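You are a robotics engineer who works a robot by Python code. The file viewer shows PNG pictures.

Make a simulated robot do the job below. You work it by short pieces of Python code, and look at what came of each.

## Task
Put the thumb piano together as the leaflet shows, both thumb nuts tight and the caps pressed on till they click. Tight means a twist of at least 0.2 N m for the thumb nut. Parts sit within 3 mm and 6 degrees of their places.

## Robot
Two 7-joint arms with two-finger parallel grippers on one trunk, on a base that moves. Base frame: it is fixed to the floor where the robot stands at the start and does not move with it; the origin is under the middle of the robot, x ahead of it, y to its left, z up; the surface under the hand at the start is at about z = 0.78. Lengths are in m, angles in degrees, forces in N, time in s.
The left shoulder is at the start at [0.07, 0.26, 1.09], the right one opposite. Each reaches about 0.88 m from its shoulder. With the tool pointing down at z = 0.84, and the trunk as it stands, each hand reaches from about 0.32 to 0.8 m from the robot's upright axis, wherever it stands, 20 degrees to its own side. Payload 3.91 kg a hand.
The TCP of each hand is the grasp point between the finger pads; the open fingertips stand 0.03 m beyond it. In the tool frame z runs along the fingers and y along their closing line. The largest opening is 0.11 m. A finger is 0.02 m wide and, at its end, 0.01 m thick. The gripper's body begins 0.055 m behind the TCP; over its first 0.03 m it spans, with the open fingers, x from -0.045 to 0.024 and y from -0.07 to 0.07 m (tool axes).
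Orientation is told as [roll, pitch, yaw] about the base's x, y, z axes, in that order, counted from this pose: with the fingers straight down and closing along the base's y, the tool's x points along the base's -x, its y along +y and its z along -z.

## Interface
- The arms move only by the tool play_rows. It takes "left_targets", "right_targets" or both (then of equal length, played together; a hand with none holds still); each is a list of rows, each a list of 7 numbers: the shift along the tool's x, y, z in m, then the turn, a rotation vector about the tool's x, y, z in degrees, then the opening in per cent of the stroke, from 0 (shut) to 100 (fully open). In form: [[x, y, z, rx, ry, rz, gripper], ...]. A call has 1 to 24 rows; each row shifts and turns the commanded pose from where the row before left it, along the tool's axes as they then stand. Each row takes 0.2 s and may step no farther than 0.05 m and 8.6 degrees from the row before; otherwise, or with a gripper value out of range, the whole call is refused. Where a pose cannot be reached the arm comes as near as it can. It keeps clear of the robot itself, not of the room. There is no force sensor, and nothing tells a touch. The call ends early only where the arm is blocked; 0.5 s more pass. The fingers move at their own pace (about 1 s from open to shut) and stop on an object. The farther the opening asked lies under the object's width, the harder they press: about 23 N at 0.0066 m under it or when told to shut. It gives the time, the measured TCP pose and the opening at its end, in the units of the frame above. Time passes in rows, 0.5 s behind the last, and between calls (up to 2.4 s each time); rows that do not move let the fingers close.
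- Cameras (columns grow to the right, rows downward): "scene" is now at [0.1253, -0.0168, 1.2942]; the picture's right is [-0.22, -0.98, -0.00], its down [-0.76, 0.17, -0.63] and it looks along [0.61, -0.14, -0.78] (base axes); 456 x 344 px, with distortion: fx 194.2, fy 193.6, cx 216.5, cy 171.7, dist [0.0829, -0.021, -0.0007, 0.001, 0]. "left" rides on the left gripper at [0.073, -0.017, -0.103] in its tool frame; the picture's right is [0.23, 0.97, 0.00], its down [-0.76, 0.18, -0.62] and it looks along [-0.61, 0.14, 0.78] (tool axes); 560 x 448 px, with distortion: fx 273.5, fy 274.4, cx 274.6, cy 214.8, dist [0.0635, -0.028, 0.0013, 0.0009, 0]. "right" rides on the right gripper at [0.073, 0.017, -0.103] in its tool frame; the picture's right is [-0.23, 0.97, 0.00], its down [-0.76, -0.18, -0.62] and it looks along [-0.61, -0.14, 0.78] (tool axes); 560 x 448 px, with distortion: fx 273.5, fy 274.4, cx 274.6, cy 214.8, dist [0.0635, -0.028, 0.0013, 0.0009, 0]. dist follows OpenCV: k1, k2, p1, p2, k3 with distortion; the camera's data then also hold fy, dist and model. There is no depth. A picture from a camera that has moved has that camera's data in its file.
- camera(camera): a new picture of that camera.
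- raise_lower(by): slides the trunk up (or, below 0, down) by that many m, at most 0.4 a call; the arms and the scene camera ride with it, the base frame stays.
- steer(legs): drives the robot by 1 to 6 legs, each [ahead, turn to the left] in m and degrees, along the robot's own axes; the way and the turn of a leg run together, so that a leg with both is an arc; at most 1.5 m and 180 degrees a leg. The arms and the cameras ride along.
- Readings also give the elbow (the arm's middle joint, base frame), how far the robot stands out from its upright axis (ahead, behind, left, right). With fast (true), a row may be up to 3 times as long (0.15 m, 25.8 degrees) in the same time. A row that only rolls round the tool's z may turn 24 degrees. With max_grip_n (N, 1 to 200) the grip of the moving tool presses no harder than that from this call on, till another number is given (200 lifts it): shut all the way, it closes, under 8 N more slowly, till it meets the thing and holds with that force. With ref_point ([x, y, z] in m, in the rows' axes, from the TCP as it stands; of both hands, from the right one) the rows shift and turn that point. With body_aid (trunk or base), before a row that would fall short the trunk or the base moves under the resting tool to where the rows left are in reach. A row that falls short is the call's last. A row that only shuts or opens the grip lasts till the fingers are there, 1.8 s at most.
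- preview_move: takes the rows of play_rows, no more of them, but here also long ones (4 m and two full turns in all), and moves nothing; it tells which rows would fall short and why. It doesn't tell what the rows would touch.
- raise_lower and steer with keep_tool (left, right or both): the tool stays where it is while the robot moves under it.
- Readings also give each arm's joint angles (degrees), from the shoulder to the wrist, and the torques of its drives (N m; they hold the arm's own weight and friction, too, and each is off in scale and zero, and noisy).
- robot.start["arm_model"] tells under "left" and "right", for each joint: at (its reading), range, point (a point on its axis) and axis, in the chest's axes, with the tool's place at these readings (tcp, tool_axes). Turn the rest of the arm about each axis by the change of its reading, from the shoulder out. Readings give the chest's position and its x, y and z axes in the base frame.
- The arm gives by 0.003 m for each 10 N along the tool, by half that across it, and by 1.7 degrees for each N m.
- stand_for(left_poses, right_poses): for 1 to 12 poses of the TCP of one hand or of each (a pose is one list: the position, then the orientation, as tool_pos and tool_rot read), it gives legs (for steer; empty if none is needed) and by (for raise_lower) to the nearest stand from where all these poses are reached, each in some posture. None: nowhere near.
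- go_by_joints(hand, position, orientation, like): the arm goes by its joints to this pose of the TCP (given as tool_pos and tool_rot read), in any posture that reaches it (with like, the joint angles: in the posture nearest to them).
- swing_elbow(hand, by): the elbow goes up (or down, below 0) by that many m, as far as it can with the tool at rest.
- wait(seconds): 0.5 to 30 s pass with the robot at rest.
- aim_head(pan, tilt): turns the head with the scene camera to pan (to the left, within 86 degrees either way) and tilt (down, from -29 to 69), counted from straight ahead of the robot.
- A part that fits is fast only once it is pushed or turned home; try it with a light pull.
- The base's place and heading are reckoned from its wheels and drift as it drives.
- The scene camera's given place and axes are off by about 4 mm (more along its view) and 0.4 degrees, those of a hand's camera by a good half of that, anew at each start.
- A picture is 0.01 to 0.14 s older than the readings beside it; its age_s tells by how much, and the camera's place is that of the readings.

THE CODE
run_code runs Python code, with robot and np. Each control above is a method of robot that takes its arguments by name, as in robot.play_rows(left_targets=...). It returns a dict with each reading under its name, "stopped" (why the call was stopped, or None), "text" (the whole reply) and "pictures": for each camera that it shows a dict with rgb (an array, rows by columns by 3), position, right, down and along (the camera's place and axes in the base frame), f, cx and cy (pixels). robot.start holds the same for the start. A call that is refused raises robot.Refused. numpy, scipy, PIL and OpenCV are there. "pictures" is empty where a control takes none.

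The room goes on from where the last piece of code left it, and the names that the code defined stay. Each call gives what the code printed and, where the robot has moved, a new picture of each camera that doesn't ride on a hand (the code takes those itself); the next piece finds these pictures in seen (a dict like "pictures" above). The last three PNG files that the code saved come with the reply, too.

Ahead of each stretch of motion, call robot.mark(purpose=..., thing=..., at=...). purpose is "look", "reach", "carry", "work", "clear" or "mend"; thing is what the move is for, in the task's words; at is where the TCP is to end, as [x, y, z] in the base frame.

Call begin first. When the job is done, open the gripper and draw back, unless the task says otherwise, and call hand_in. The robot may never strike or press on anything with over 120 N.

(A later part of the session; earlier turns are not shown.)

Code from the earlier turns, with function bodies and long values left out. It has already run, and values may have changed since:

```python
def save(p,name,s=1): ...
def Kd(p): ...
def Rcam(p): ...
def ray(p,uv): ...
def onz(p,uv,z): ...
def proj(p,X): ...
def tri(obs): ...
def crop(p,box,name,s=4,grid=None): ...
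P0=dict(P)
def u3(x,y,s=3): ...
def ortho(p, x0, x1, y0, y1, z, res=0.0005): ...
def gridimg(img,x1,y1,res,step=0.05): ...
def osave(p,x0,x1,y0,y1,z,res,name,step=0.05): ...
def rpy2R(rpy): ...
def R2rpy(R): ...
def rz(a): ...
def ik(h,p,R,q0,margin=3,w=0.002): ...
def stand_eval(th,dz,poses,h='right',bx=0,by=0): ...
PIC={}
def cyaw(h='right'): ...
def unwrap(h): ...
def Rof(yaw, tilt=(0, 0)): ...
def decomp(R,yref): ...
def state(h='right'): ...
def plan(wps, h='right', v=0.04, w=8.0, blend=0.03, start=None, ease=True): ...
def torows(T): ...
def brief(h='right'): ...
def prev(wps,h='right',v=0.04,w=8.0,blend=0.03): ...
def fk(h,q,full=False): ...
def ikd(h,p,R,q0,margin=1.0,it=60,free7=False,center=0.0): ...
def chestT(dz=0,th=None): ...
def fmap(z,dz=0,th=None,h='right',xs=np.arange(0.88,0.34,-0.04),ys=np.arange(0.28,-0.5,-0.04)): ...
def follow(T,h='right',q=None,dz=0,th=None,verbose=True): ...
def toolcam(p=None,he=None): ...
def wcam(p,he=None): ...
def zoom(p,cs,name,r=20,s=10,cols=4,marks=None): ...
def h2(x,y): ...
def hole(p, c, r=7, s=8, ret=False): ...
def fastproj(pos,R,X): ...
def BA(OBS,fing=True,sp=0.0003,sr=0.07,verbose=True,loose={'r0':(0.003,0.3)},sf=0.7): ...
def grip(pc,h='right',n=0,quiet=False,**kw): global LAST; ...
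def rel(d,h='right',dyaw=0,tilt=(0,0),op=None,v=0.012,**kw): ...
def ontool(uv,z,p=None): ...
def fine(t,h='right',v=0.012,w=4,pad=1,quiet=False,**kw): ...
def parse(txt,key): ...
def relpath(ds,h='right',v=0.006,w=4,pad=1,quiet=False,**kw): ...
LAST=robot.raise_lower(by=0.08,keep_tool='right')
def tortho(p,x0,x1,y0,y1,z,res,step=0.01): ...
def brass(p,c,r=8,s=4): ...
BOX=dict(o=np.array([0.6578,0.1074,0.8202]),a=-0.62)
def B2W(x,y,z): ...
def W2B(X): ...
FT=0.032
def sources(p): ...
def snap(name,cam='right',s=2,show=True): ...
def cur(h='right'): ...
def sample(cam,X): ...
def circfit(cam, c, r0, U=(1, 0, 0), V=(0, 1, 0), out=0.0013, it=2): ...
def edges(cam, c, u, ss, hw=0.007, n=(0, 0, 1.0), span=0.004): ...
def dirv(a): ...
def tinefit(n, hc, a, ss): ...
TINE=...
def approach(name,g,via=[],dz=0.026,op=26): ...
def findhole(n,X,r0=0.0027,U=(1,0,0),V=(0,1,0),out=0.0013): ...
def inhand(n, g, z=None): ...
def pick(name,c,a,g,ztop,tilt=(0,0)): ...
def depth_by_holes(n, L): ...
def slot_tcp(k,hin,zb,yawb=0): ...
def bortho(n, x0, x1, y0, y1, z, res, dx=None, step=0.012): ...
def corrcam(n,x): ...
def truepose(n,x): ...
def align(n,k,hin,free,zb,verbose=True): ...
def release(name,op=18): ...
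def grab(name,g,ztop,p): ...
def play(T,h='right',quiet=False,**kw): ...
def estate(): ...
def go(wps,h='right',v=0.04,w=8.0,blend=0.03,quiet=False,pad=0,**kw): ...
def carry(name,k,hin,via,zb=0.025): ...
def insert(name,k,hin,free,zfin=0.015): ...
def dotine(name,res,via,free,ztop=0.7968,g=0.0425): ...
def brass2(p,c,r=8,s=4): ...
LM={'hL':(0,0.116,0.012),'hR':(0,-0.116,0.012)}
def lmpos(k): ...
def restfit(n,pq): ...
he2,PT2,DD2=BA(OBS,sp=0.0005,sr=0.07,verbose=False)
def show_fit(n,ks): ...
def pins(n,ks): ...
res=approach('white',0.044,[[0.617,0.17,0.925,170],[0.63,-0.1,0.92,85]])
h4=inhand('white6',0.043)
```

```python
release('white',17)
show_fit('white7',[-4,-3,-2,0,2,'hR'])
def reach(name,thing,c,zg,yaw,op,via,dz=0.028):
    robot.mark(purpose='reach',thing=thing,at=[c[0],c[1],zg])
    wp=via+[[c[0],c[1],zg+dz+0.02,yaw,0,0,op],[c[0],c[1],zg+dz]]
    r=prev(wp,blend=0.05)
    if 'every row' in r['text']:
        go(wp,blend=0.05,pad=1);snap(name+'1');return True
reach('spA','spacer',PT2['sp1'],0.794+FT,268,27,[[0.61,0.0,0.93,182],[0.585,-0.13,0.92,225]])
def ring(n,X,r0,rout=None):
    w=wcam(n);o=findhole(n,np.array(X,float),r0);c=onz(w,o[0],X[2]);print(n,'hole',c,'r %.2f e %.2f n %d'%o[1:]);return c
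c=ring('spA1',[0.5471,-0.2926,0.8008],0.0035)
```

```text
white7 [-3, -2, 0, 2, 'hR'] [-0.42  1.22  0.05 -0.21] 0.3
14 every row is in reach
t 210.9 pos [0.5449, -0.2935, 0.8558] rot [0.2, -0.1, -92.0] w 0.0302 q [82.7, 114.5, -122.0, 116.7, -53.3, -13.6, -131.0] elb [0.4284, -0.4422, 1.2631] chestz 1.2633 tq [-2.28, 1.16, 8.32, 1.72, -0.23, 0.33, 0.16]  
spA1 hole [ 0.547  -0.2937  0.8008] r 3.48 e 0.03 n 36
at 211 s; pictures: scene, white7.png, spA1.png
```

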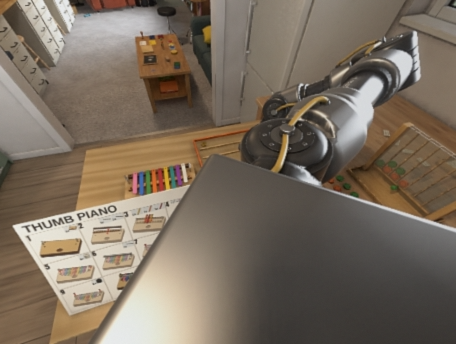

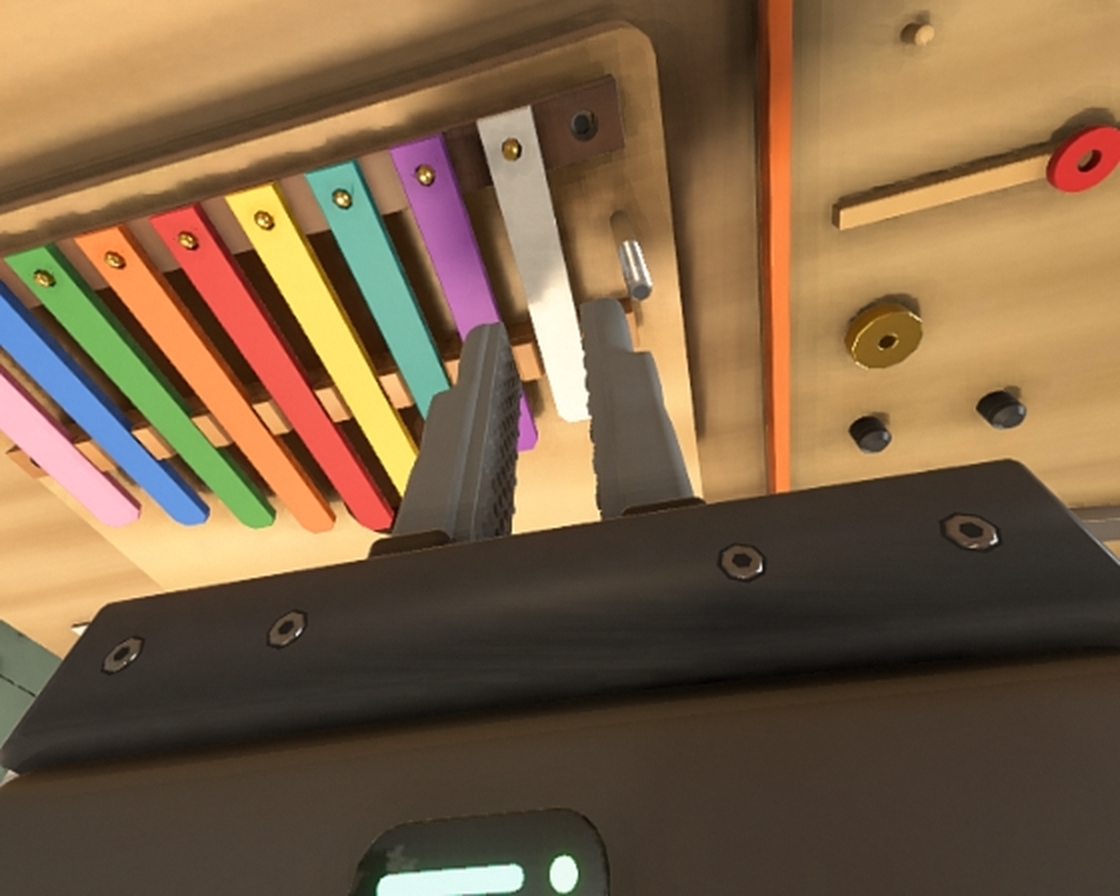

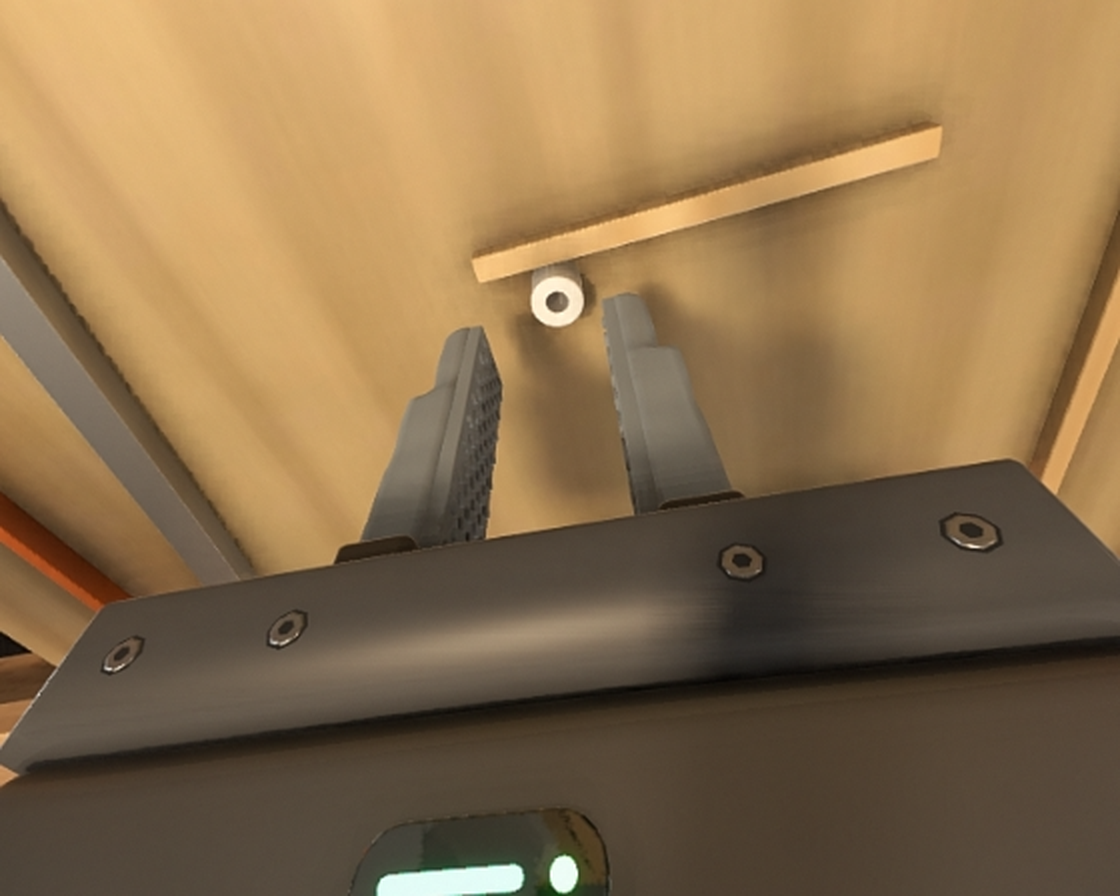

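```python
def down(name,c,zg,yaw,op):
    T=plan([[c[0],c[1],zg+0.009,yaw,0,0,op],[c[0],c[1],zg]],v=0.012,blend=0.003);T=np.vstack([T,T[-1:]]);play(T,quiet=True)
    p=snap(name+'2',show=False);print('at grasp',p['tp'],p['tr'].round(2),'err',((p['tp']-T[-1,:3])*1000).round(1),'tq',LAST['right_joint torques']);return p
def ringhand(n,z,r0,c0=(0,0),out=0.0013):
    t=toolcam(PIC[n]);X=np.array([c0[0],c0[1],z]);uv=hole(n,proj(t,X),int((r0+0.002)/0.135*273));c=ontool(uv,z);c,r,e,k=circfit(t,c,r0,out=out)
    print(n,'in hand',(c*1000).round(2),'r %.2f e %.2f n %d'%(r,e,k));return c
STUD={'R':np.array([-0.030,-0.1218,0.0525]),'L':np.array([-0.030,0.1218,0.0525])}
def over(side,hin,hgt,zb,yaw):
    X=B2W(STUD[side][0],STUD[side][1],zb)-Rof(yaw)@(hin+[0,0,hgt]);return [X[0],X[1],X[2],yaw,0,0]
p=down('spA',c,0.8262,268,24)
grip(0);p=snap('spA3',show=False);hin=ringhand('spA3',p['tp'][2]-0.8008,0.0035)
t=over('R',hin,0.016,0.078,268.85)
robot.mark(purpose='carry',thing='spacer',at=over('R',hin,0.016,0.002,268.85)[:3])
s=state();wp=[[s[0],s[1],s[2]+0.05],[0.6,-0.1,0.94],t]
r=prev(wp,blend=0.04)
if 'every row' in r['text'] and 0.013<LAST['right_gripper_width']<0.018:
    go(wp,blend=0.04,pad=1);snap('spA4')
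```

```text
at grasp [ 0.549  -0.2927  0.8252] [  0.06  -0.11 -92.  ] err [ 2.  1. -1.] tq [-1.99, 0.28, 8.27, 2.35, -0.15, 0.14, 0.06]
t 212.7 pos [0.5476, -0.2926, 0.8259] rot [0.1, -0.1, -92.0] w 0.0149 q [87.0, 111.3, -131.8, 112.1, -47.3, -14.4, -132.9] elb [0.4468, -0.4341, 1.2535] chestz 1.2654 tq [-1.87, -0.59, 7.8, 1.51, -0.29, 0.23, 0.18]  
spA3 in hand [ 1.05 -1.72 24.97] r 3.52 e 0.10 n 11
10 every row is in reach
t 215.4 pos [0.6281, -0.0179, 0.9399] rot [-0.1, -0.1, -91.1] w 0.0148 q [88.7, 74.9, -101.8, 113.5, -78.3, -5.4, -90.6] elb [0.6012, -0.2447, 1.2574] chestz 1.2656 tq [10.57, -0.75, 9.66, 0.44, -0.31, 0.38, 0.16]
at 215 s; pictures: scene, spA4.png
```

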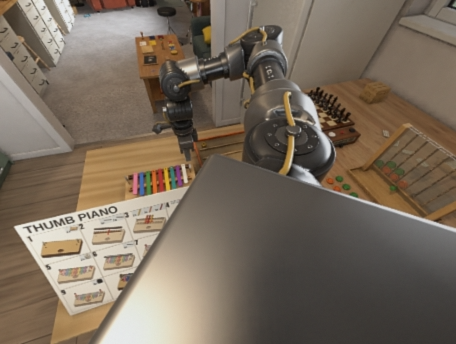

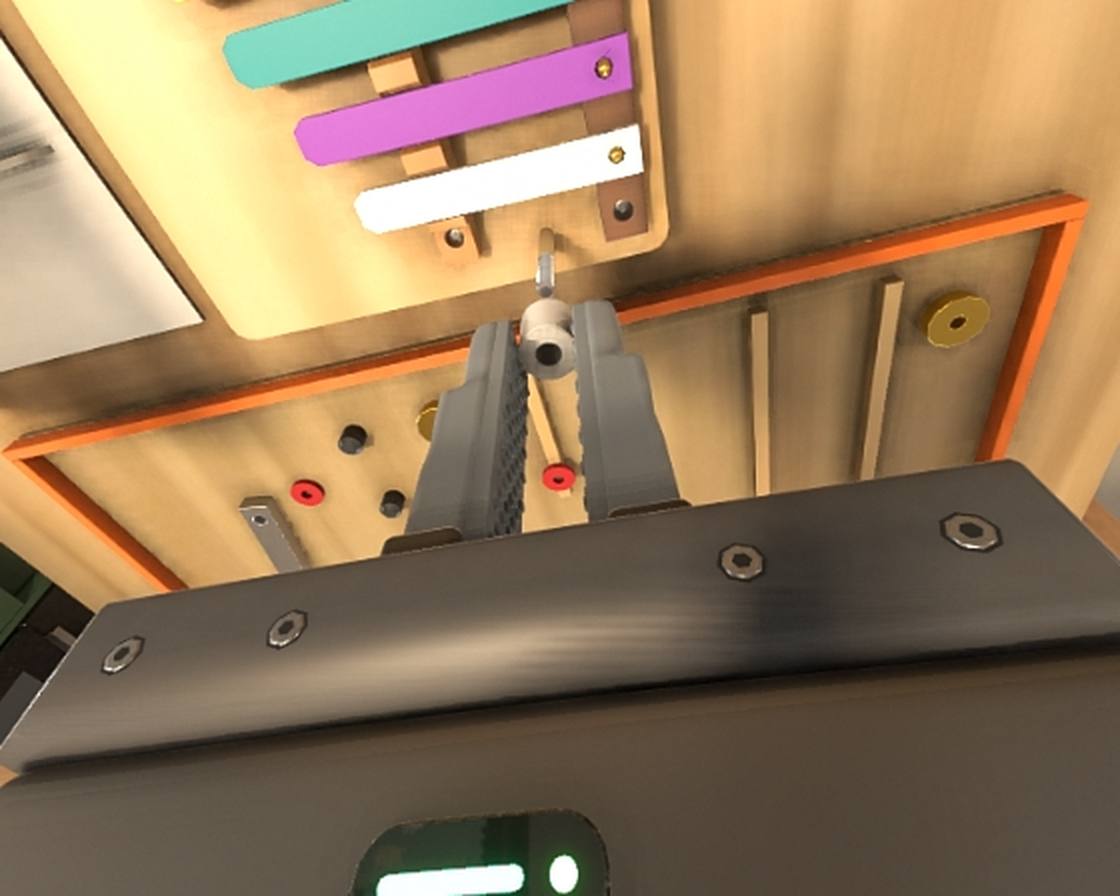

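```python
hin=ringhand('spA4',0.025,0.0035,(-0.0005,0))
LM['bR']=(-0.0629,-0.1113,0.012);LM['bL']=(-0.0629,0.1127,0.012)
x=show_fit('spA4',[-4,-3,'hR']);w=corrcam('spA4',x)
st=proj(w,B2W(*STUD['R']));sb=proj(w,B2W(STUD['R'][0],STUD['R'][1],0))
zoom('spA4',[(273,135),(273,172)],'a.png',r=25,s=13,marks=[st,sb,proj(toolcam(),hin),proj(toolcam(),hin+[0,0,0.016])])
print(st,sb)
```

```text
spA4 in hand [ 0.26 -0.44 25.  ] r 3.35 e 0.05 n 18
spA4 [-3, 'hR'] [-0.45  2.02 -0.57 -0.17] 0.13
[272.2177 145.9072] [272.5294 117.0214]
at 215 s; pictures: a.png
```

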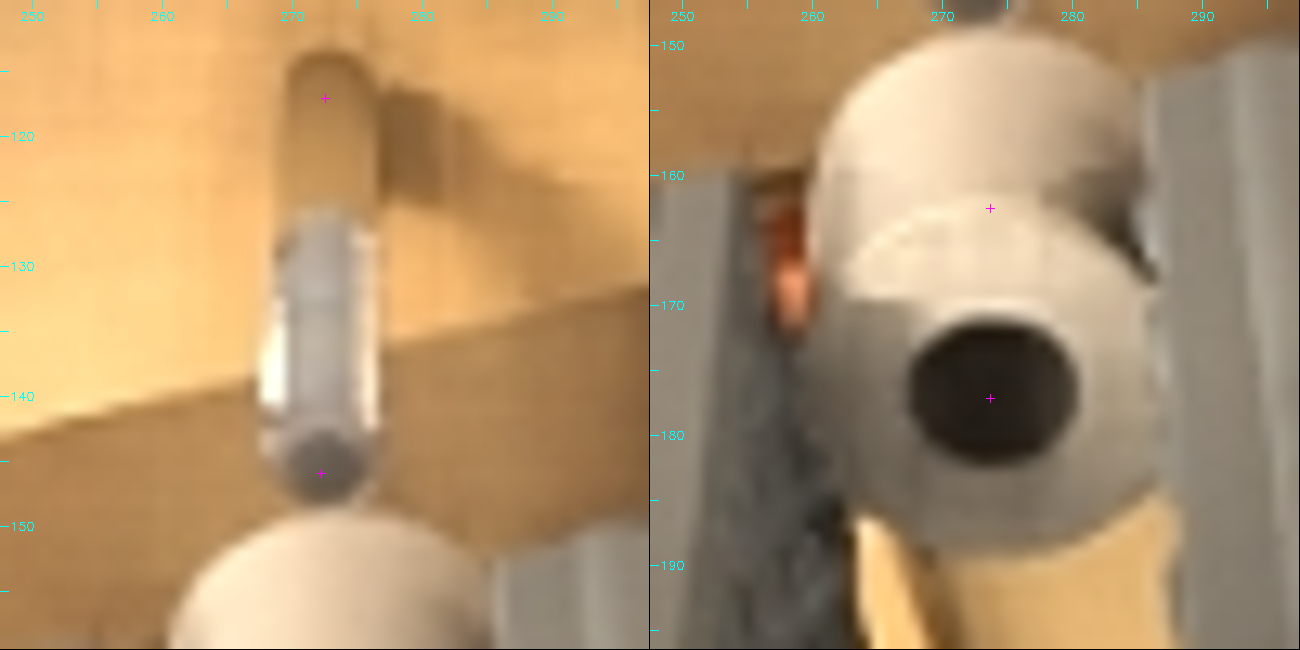

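```python
def darkc(n,c,r): return hole(n,hole(n,c,r),r)
hin=ontool((273.9,176.6),0.025);print(hin)
BOX['o']=BOX['o']+np.array([0.0003,-0.0012,0])
x=show_fit('spA4',[-4,-3,'hR']);w=corrcam('spA4',x)
STUD['R'][:]=W2B(onz(w,(272.5,145.35),0.8727));print(STUD['R'])
def salign(n,side,hin,hgt,lms,zb,verbose=True):
    pq=pins(n,lms);x,e=restfit(n,pq);tp,R=truepose(n,x);b=W2B(tp+R@(hin+[0,0,hgt]))
    d=rz(BOX['a'])@(np.r_[STUD[side][:2],zb]-b)
    if verbose: print(n,list(pq),'fit',x.round(2),'rms %.2f'%e,'off',((b-STUD[side])*1000).round(2),'zb %.1f'%(b[2]*1000),'tilt',decomp(R,0)[1].round(2),'tq',LAST['right_joint torques'])
    return d
d=salign('spA4','R',hin,0.016,[-4,-3,'hR'],0.0545)
s=state();relpath([[d[0]*0.9,d[1]*0.9,d[2],0,-s[4],-s[5]]],v=0.012,quiet=True)
snap('spA5');d=salign('spA5','R',hin,0.016,[-4,-3,'hR'],0.0545)
x=restfit('spA5',pins('spA5',[-4,-3,'hR']))[0];w=corrcam('spA5',x)
zoom('spA5',[(273,150)],'a.png',r=35,s=10,marks=[proj(w,B2W(*STUD['R'])),proj(w,B2W(STUD['R'][0],STUD['R'][1],0)),proj(toolcam(),hin),proj(toolcam(),hin+[0,0,0.016])])
```

```text
[ 0.0005 -0.0003  0.025 ]
spA4 [-3, 'hR'] [-0.17  0.83 -0.53 -0.18] 0.12
[-0.0298 -0.1215  0.0525]
spA4 [-3, 'hR'] fit [-0.17  0.83 -0.53 -0.18] rms 0.12 off [ 1.2   1.27 25.15] zb 77.7 tilt [-0.14  0.09] tq [10.57, -0.75, 9.66, 0.44, -0.31, 0.38, 0.16]
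spA5 [-3, 'hR'] fit [-0.35  0.82 -0.37 -0.17] rms 0.12 off [1.31 0.29 1.83] zb 54.3 tilt [0.21 0.01] tq [10.94, 0.03, 10.44, 2.14, -0.08, 0.19, 0.08]
at 216 s; pictures: scene, spA5.png, a.png
```

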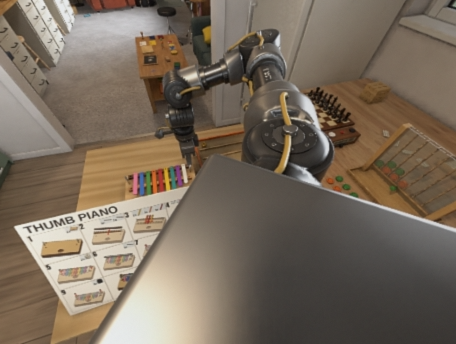

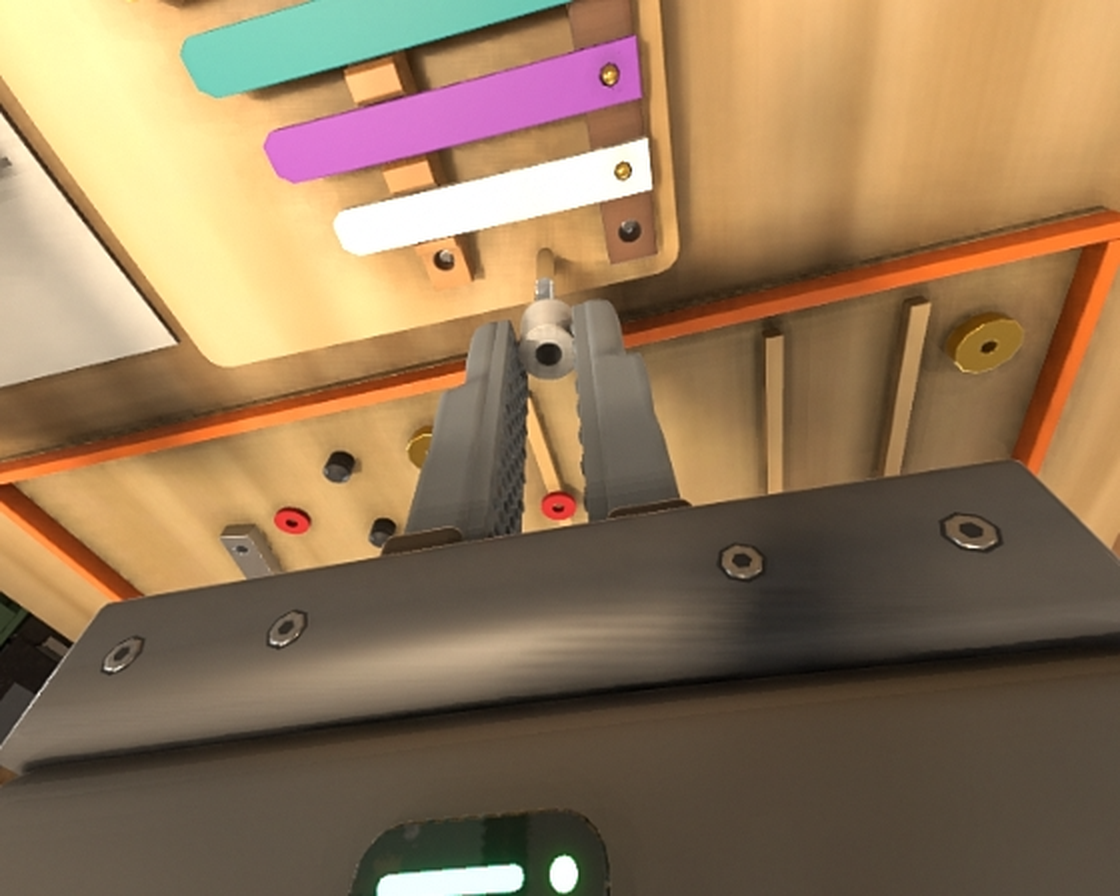

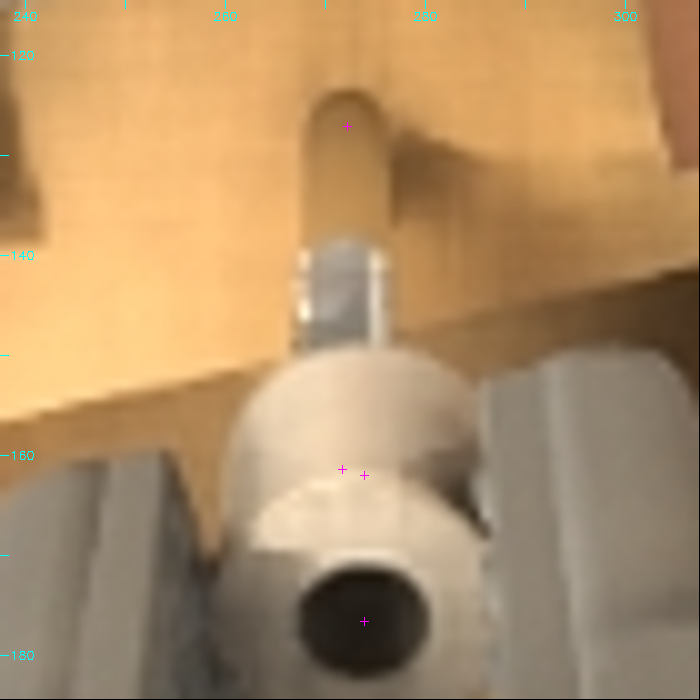

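```python
relpath([[d[0],d[1],-0.0005],[d[0],d[1],-0.011]],v=0.003,quiet=True)
snap('spA6',show=False);d=salign('spA6','R',hin,0.016,[-4,-3,'hR'],0.0015)
zoom('spA6',[(273,160)],'a.png',r=35,s=10,marks=[proj(toolcam(),hin),proj(toolcam(),hin+[0,0,0.016])])
```

```text
spA6 [-3, 'hR'] fit [-0.48  0.28 -0.47 -0.2 ] rms 0.14 off [-0.34 -0.28 -9.32] zb 43.2 tilt [0.21 0.06] tq [10.2, 0.02, 9.44, 1.23, -0.14, 0.12, 0.17]
at 218 s; pictures: scene, a.png
```

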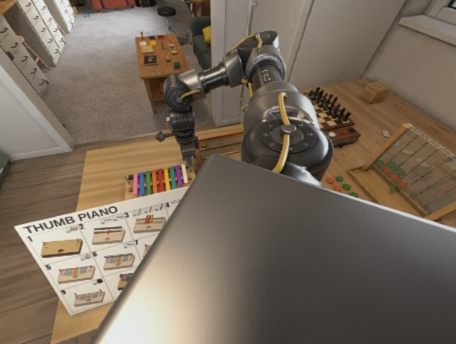

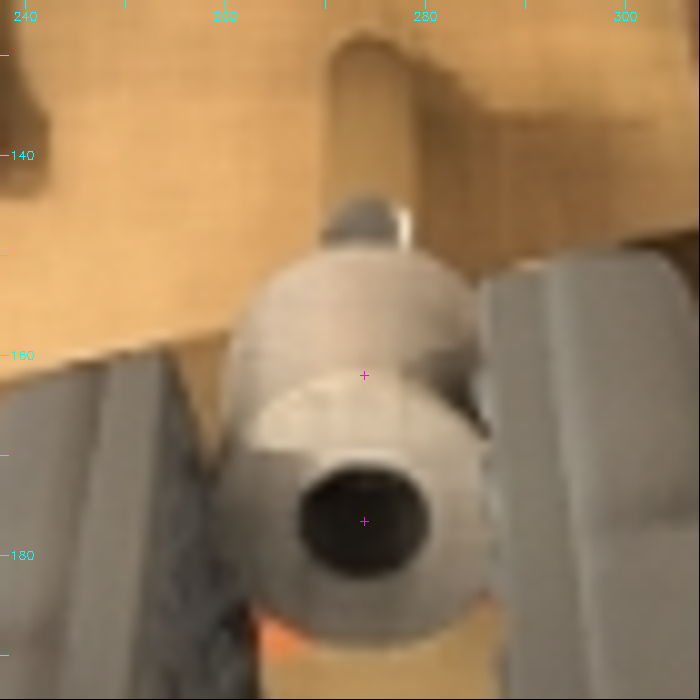

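```python
d=salign('spA6','R',hin,0.016,[-4,-3,'hR'],0.003,False)
relpath([[d[0],d[1],d[2]]],v=0.012,quiet=True)
snap('spA6b',show=False);salign('spA6b','R',hin,0.016,[-4,-3,'hR'],0.003)
def letgo(name,thing,op,z=0.915):
    s=state();robot.mark(purpose='clear',thing=thing,at=[s[0],s[1],z])
    grip(op,quiet=True);s=estate()
    go([[s[0],s[1],z]],v=0.025,quiet=True);snap(name+'7')
letgo('spA','spacer',19)
reach('spB','spacer',PT2['sp2'],0.794+FT,150,27,[[0.65,-0.06,0.925,255],[0.73,-0.22,0.90,205]])
c=ring('spB1',[0.8024,-0.3912,0.8008],0.0035)
```

```text
spA6b [-3, 'hR'] fit [-0.01  1.01 -0.94 -0.2 ] rms 0.12 off [  0.32  -0.44 -50.85] zb 1.6 tilt [0.25 0.05] tq [11.39, 1.55, 9.42, 1.44, -0.26, 0.16, 0.11]
17 every row is in reach
t 225.1 pos [0.8013, -0.3899, 0.8556] rot [-0.1, 0.0, 150.3] w 0.0288 q [61.3, 78.7, -118.8, 31.4, -46.4, 41.5, -38.4] elb [0.5769, -0.2818, 1.2013] chestz 1.264 tq [6.22, 10.91, 3.49, -5.09, -0.41, 0.06, 0.15]  
spB1 hole [ 0.8025 -0.3913  0.8008] r 3.52 e 0.06 n 36
at 225 s; pictures: scene, spA7.png, spB1.png
```

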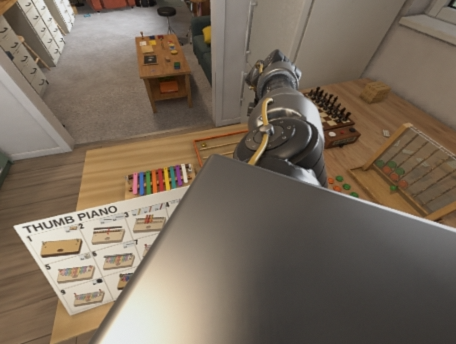

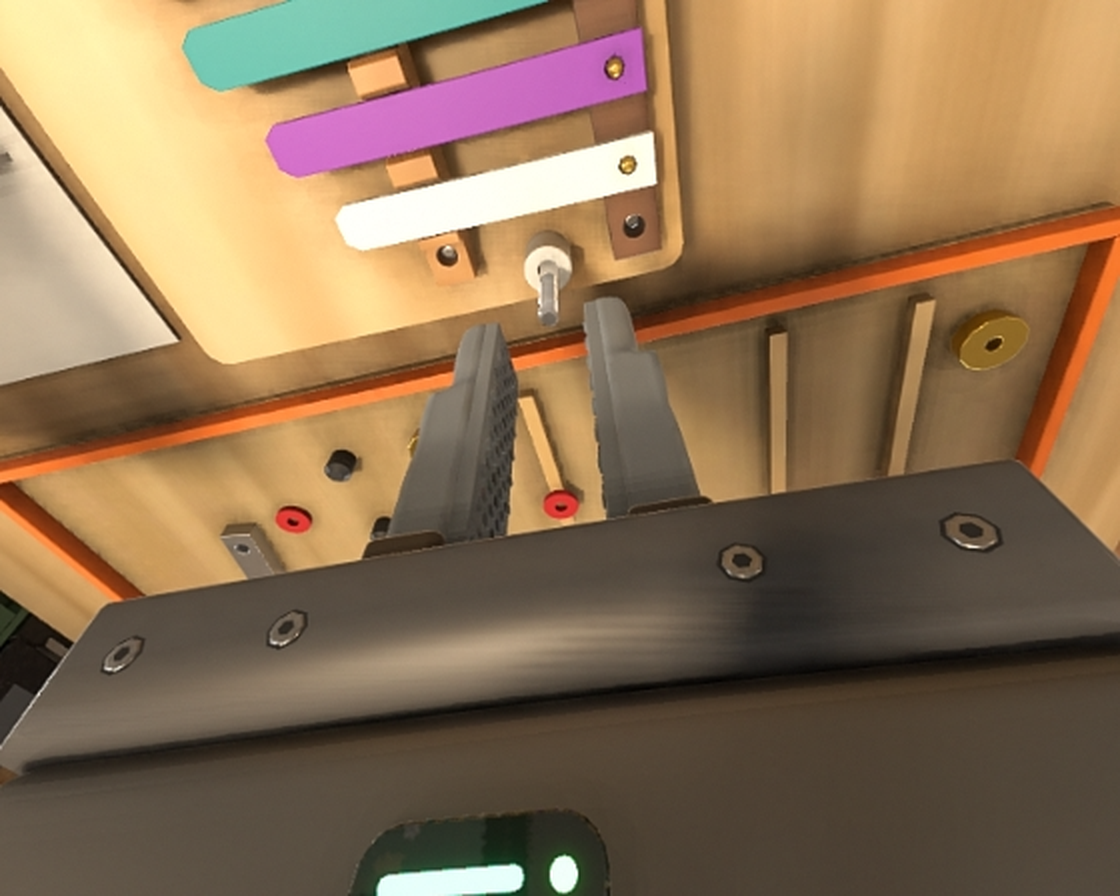

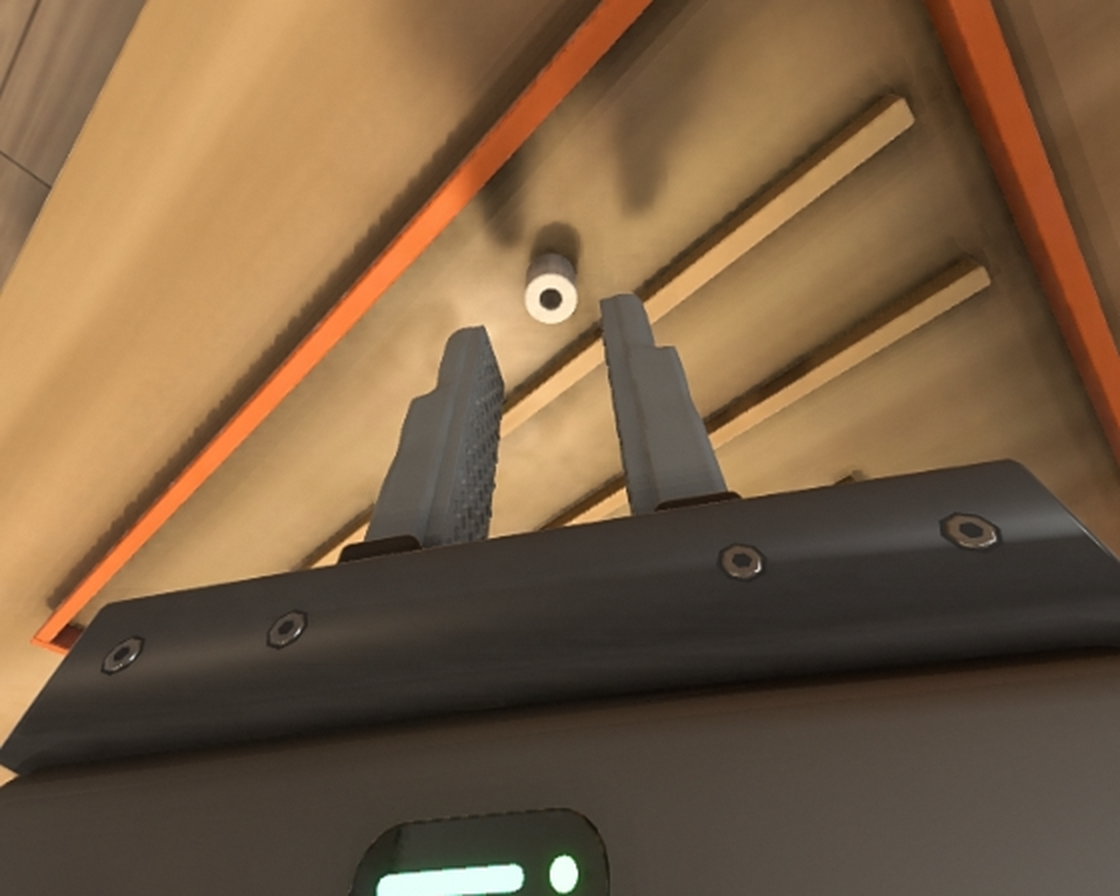

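```python
p=down('spB',c,0.8262,150,24)
grip(0);p=snap('spB3',show=False);zs_=p['tp'][2]-0.8008;hin=ontool(darkc('spB3',proj(toolcam(),[0,0,zs_]),10),zs_);print(hin)
t=over('L',hin,0.016,0.080,88.85)
robot.mark(purpose='carry',thing='spacer',at=over('L',hin,0.016,0.002,88.85)[:3])
s=state();wp=[[s[0]-0.003,s[1],s[2]+0.05],[0.70,-0.05,0.935,115],t]
r=prev(wp,blend=0.04)
if 'every row' in r['text'] and 0.013<LAST['right_gripper_width']<0.018:
    go(wp,blend=0.04,pad=1);snap('spB4')
    hin=ontool(darkc('spB4',proj(toolcam(),hin),10),zs_);print(hin)
    x=show_fit('spB4',[2,3,4,'hL']);w=corrcam('spB4',x)
    st=proj(w,B2W(*STUD['L']));sb=proj(w,B2W(STUD['L'][0],STUD['L'][1],0));print(st)
    zoom('spB4',[(273,135),(273,172)],'a.png',r=25,s=13,marks=[st,sb,proj(toolcam(),hin),proj(toolcam(),hin+[0,0,0.016])])
```

```text
at grasp [ 0.8043 -0.3927  0.8248] [  0.08  -0.08 149.61] err [ 1.8 -1.4 -1.4] tq [6.4, 15.42, 2.61, -6.32, -0.23, 0.06, 0.22]
t 226.9 pos [0.8053, -0.3929, 0.8251] rot [0.1, -0.1, 149.6] w 0.0152 q [50.0, 74.1, -117.4, 24.9, -36.3, 48.0, -30.1] elb [0.5742, -0.2709, 1.1687] chestz 1.264 tq [6.47, 13.61, 1.42, -6.94, -0.32, 0.35, 0.16]  
[-0.0012 -0.0004  0.0244]
19 every row is in reach
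t 231.3 pos [0.6309, 0.2252, 0.9384] rot [0.0, -0.1, 88.9] w 0.0152 q [96.0, 36.7, -114.8, 83.3, -69.4, 7.1, 98.1] elb [0.6064, 0.0029, 1.2821] chestz 1.2625 tq [19.1, -2.27, 10.55, -0.27, -0.15, 0.15, 0.14]  
[-0.0005 -0.0002  0.0244]
spB4 [3, 4, 'hL'] [ 0.34  0.32 -0.24 -0.11] 0.25
[273.9665 144.3697]
at 231 s; pictures: scene, spB4.png, a.png
```

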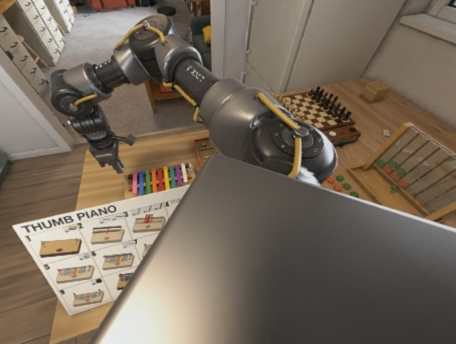

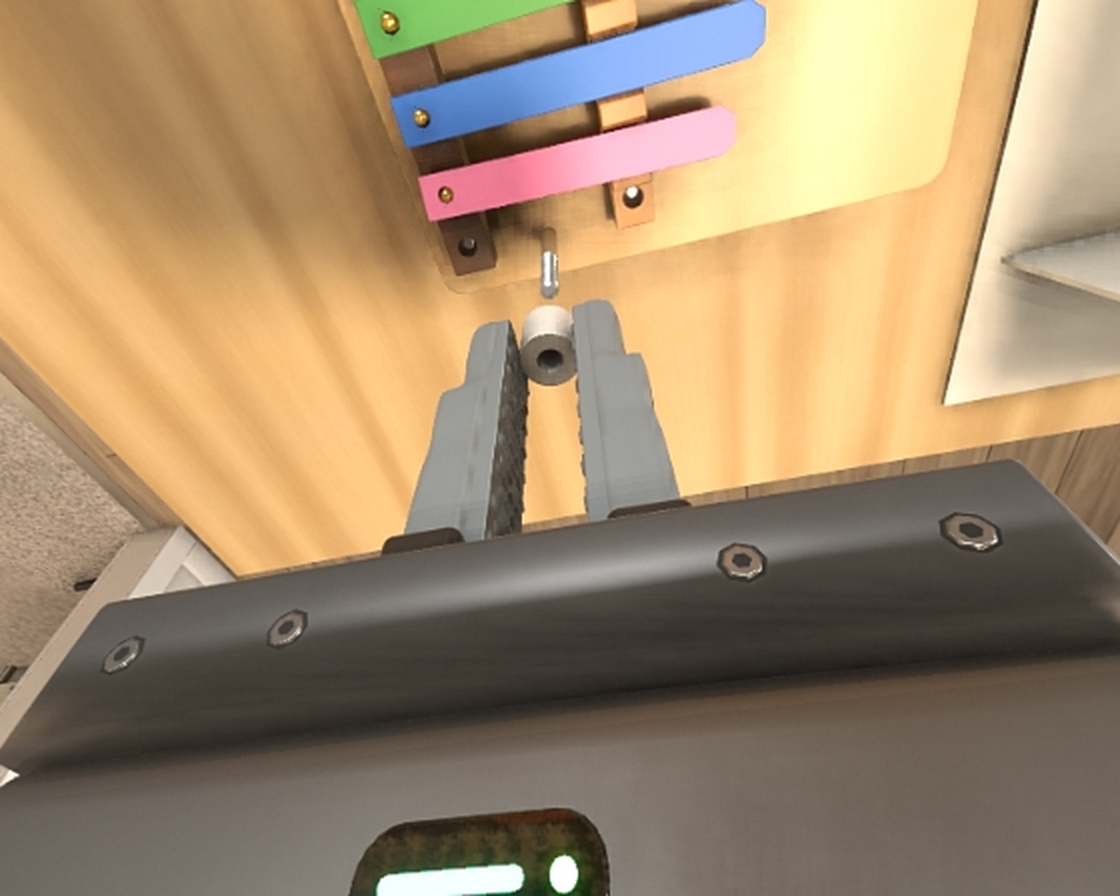

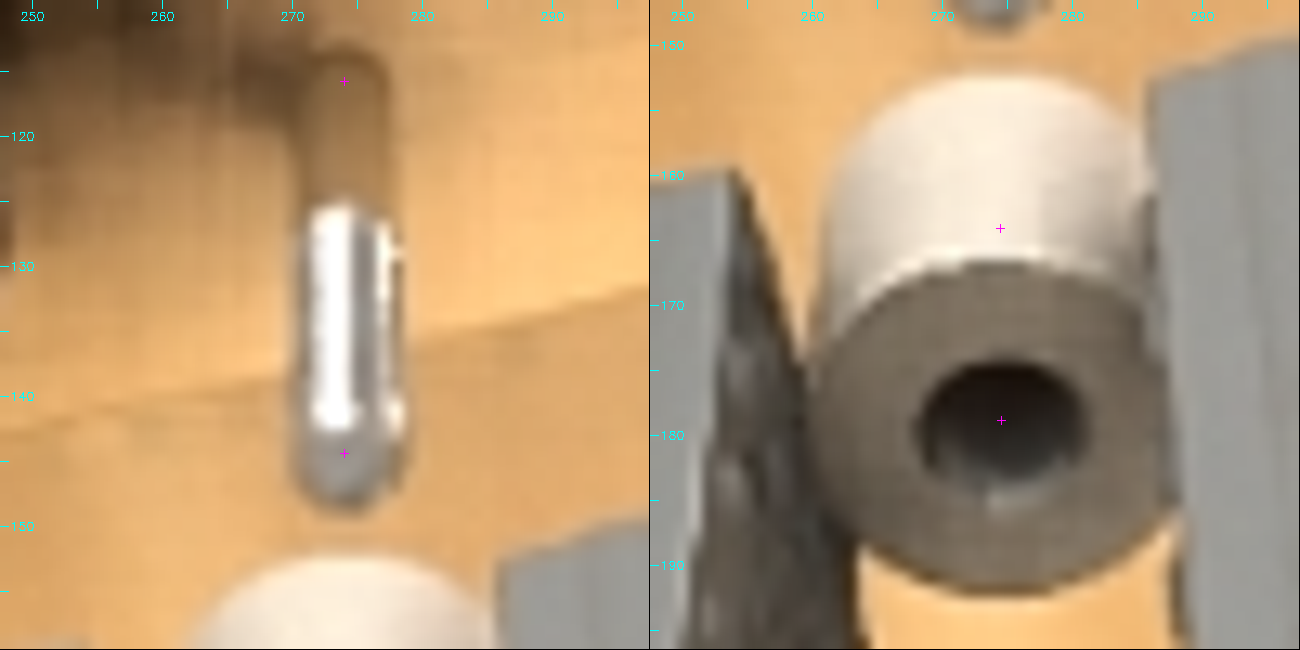

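```python
hin=ontool((274.5,179.8),zs_);print(hin)
STUD['L'][:]=W2B(onz(w,(273.9,145.7),0.8727));print(STUD['L'])
LML=[2,3,4,'hL'];LMR=[-4,-3,-2,'hR']
def thread(name,side,hin,hgt,lms,depth=0.009,tol=0.0008):
    n=name+'4'
    for i in range(3):
        d=salign(n,side,hin,hgt,lms,0.0545)
        if i>0 and np.hypot(d[0],d[1])<0.0014: break
        s=state();tl=(-s[4],-s[5]) if i==0 else (0,0)
        relpath([[d[0]*0.9,d[1]*0.9,min(d[2],0),0,*tl]],v=0.012,quiet=True);n=name+'5'+'abc'[i];snap(n,show=False)
    relpath([[d[0],d[1],min(d[2],-0.0004)],[d[0],d[1],d[2]-0.002-depth]],v=0.003,quiet=True)
    snap(name+'6');d=salign(name+'6',side,hin,hgt,lms,0.0525-depth)
    zoom(name+'6',[(273,160)],'a.png',r=35,s=10,marks=[proj(toolcam(),hin),proj(toolcam(),hin+[0,0,hgt])])
    return d
d=thread('spB','L',hin,0.016,LML)
```

```text
[-0.0011 -0.0003  0.0244]
[-0.0298  0.1227  0.0525]
spB4 [3, 4, 'hL'] fit [ 0.34  0.32 -0.24 -0.11] rms 0.25 off [-0.3  -0.03 25.59] zb 78.1 tilt [ 0.08 -0.06] tq [19.1, -2.27, 10.55, -0.27, -0.15, 0.15, 0.14]
spB5a [2, 3, 4, 'hL'] fit [ 0.51  0.35  0.23 -0.15] rms 0.26 off [-0.84 -0.67  1.71] zb 54.2 tilt [ 0.1  -0.05] tq [19.4, -2.51, 9.89, -0.92, -0.21, 0.3, 0.15]
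spB6 [2, 3, 4, 'hL'] fit [ 0.85  0.15 -0.14 -0.14] rms 0.24 off [-0.02 -0.27 -8.99] zb 43.5 tilt [0.04 0.  ] tq [20.04, -2.44, 9.71, -0.26, -0.16, 0.16, 0.18]
at 234 s; pictures: scene, spB6.png, a.png
```

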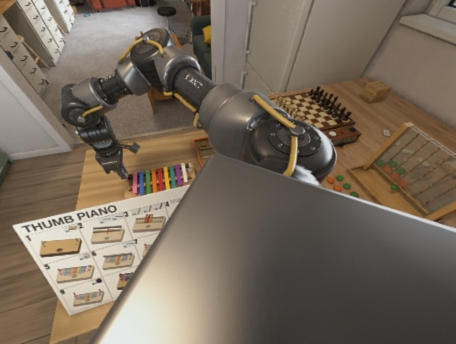

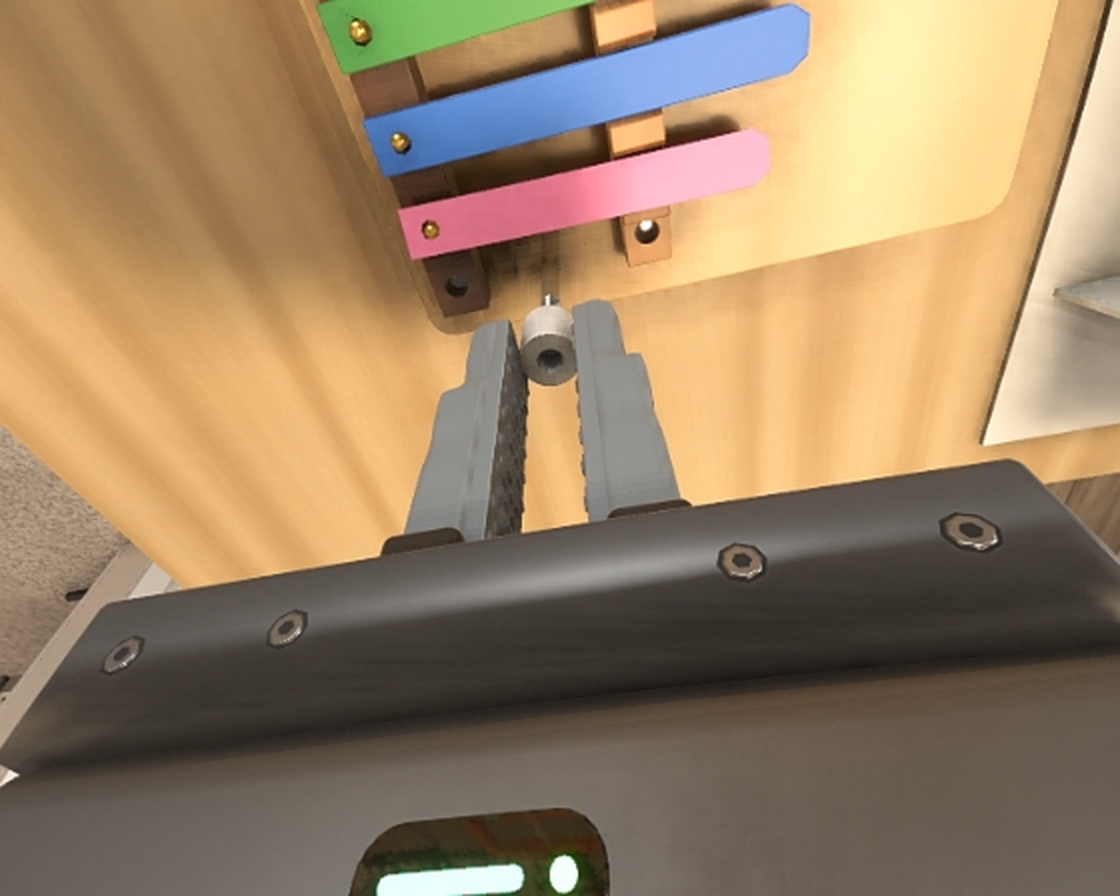

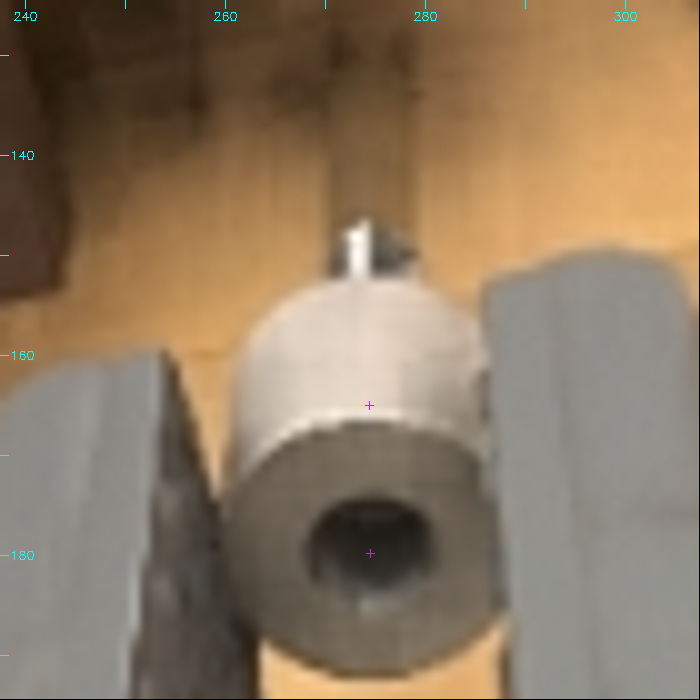

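```python
d=salign('spB6','L',hin,0.016,LML,0.0045,False)
relpath([[d[0],d[1],d[2]]],v=0.012,quiet=True)
snap('spB6b',show=False);salign('spB6b','L',hin,0.016,LML,0.004)
letgo('spB','spacer',19)
def T3(lst,r=None):
    o=[(wcam(n),h2(x,y) if r is None else darkc(n,h2(x,y),r)) for n,x,y in lst];X,e=tri(o);print(X,e);return X
barL=T3([('M',95,570),('spA4',261,519),('spA5',241,548),('spA7',243,547),('yellow7',1101,519)])
wash2=T3([('M',43,521),('spA4',307,493),('spA5',292,521),('spA7',293,519),('yellow7',1099,465)])
nut1=T3([('white7',887,342),('white6',927,375),('purple7',952,329),('teal7',1029,327),('L',993,351),('yellow7',1099,298)])
cap1=T3([('white7',875,440),('purple7',930,432),('spA4',351,445),('spA5',336,473),('teal7',997,433)])
cap2=T3([('white7',1009,415),('purple7',1069,406),('spA4',390,509),('white6',1056,454)])
print(onz(P0['scene'],[u3(724,601),u3(973,591)],0.795))
```

```text
spB6b [2, 3, 4, 'hL'] fit [ 0.43  0.3  -0.19 -0.15] rms 0.35 off [  0.13  -0.75 -47.61] zb 4.9 tilt [-0.   -0.03] tq [20.65, -0.82, 9.54, -0.58, -0.23, 0.14, 0.22]
[ 0.4003 -0.1582  0.7945] [array([-0., -1.]), array([-1. , -0.2]), array([-0.1,  0.6]), array([-0.1,  0.3]), array([ 0.2, -0.4])]
[ 0.4353 -0.1502  0.7882] [array([-0.1, -0.8]), array([-0.3, -0.1]), array([-0.5,  0.5]), array([0.1, 0.7]), array([-1.1, -0.4])]
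[ 0.5401 -0.1144  0.797 ] [array([1. , 0.4]), array([-0.1,  1. ]), array([-0.4, -0.8]), array([-0.5,  1.1]), array([-0.8, -1.4]), array([ 1. , -0.1])]
[ 0.4866 -0.1142  0.7974] [array([0.6, 0.8]), array([-0.1, -0.8]), array([-0.1, -0.3]), array([0.4, 0.2]), array([-0.6,  0.3])]
[ 0.484  -0.1711  0.7944] [array([0.9, 0.6]), array([-0.9, -0.8]), array([ 0. , -0.2]), array([0.3, 0.4])]
[[ 0.3991 -0.1515  0.795 ]
 [ 0.3595 -0.3911  0.795 ]]
at 237 s; pictures: scene, spB7.png
```

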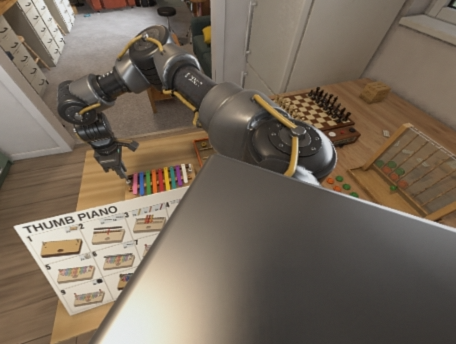

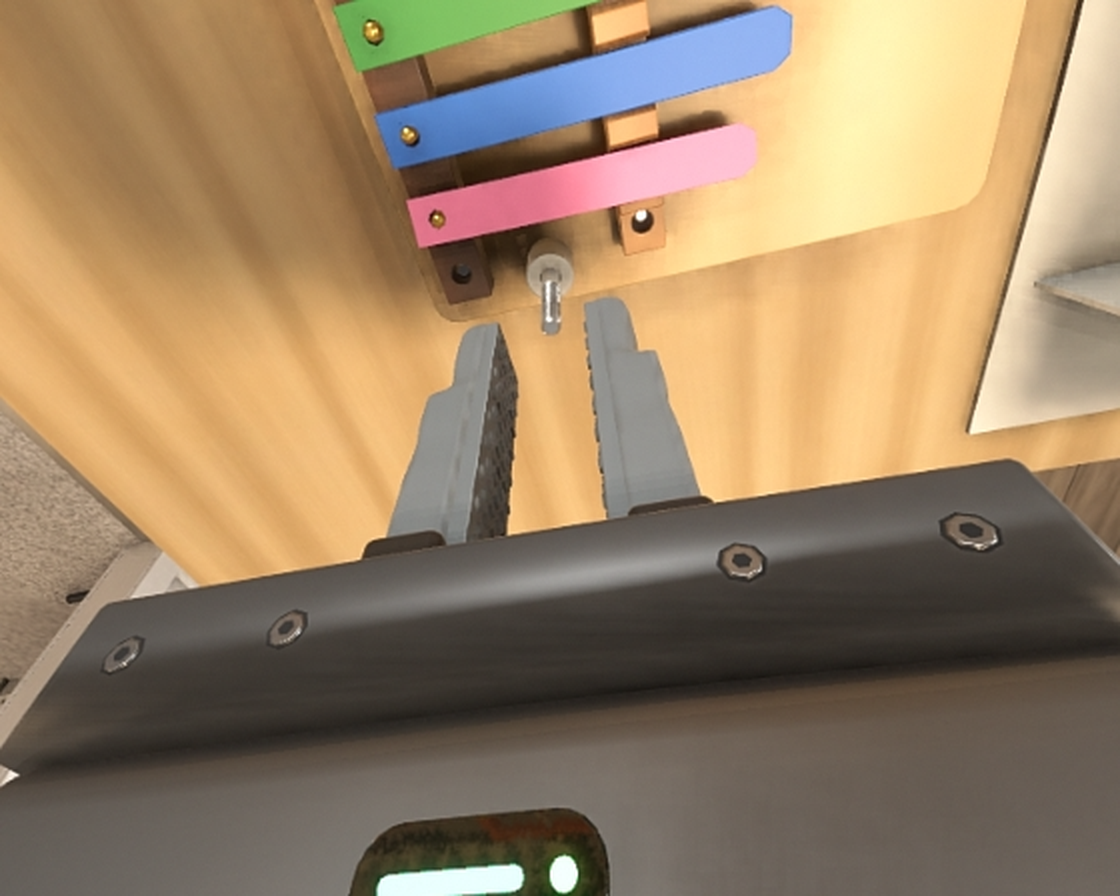

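```python
wpA=[[0.61,0.1,0.928,88,0,0,30],[0.57,-0.08,0.92,85],[0.48,-0.2,0.875,82],[0.394,-0.215,0.86,80.6,0,0,36]]
wpB=[[0.3804,-0.2786,0.85],[0.3804,-0.2786,0.819]]
prev(wpA,blend=0.05);prev(wpA+wpB,blend=0.05)
o=follow(plan(wpA+wpB,blend=0.05))
```

```text
16 every row is in reach
18 every row is in reach
[ 0.631  0.224  0.916 88.967] [  93   36 -115   81  -68    6   97] 0.0 [0.6  0.01 1.27]
[ 0.627  0.204  0.918 88.808] [  93   39 -115   86  -68    4   98] 0.0 [ 0.61 -0.01  1.27]
[ 0.621  0.166  0.922 88.517] [  94   45 -115   94  -68    2  100] 0.0 [ 0.62 -0.05  1.27]
[ 0.615  0.129  0.925 88.208] [  95   51 -115  101  -69   -1  102] 0.0 [ 0.62 -0.09  1.28]
[ 0.608  0.092  0.926 87.788] [  96   56 -116  108  -69   -3  102] 0.0 [ 0.62 -0.13  1.28]
[ 0.6    0.055  0.926 87.245] [  97   62 -117  113  -70   -5  103] 0.0 [ 0.62 -0.16  1.28]
[ 0.592  0.018  0.924 86.63 ] [  97   68 -117  118  -70   -7  102] 0.0 [ 0.61 -0.2   1.27]
[ 0.584 -0.019  0.923 86.014] [  98   74 -118  122  -71   -9  101] 0.0 [ 0.6  -0.24  1.27]
[ 0.574 -0.056  0.92  85.383] [  98   80 -119  126  -72  -11   98] 0.0 [ 0.59 -0.28  1.26]
[ 0.559 -0.09   0.914 84.698] [  98   86 -120  129  -72  -14   96] 0.0 [ 0.57 -0.31  1.26]
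[ 0.539 -0.121  0.905 83.979] [  96   91 -122  132  -71  -17   94] 0.0 [ 0.55 -0.34  1.25]
[ 0.518 -0.15   0.894 83.253] [  94   97 -124  135  -68  -21   91] 0.0 [ 0.53 -0.37  1.25]
[ 0.495 -0.178  0.883 82.524] [  92  102 -126  136  -65  -24   87] 0.0 [ 0.5  -0.39  1.25]
[ 0.465 -0.199  0.873 81.806] [  91  106 -131  139  -61  -29   84] 0.0 [ 0.48 -0.41  1.24]
[ 0.429 -0.209  0.866 81.173] [  90  108 -137  142  -56  -36   82] 0.1 [ 0.47 -0.42  1.24]
[ 0.397 -0.226  0.859 80.684] [  90  113 -144  143  -51  -41   75] 0.1 [ 0.44 -0.44  1.24]
[ 0.384 -0.26   0.852 80.6  ] [  90  124 -143  140  -49  -38   61] 0.1 [ 0.37 -0.47  1.24]
[ 0.38  -0.279  0.832 80.6  ] [  92  129 -146  136  -47  -37   52] 0.0 [ 0.34 -0.48  1.23]
[ 0.38  -0.279  0.819 80.6  ] [ 100  135 -146  134  -55  -37   50] 0.0 [ 0.3  -0.48  1.19]
at 237 s; pictures: scene
```

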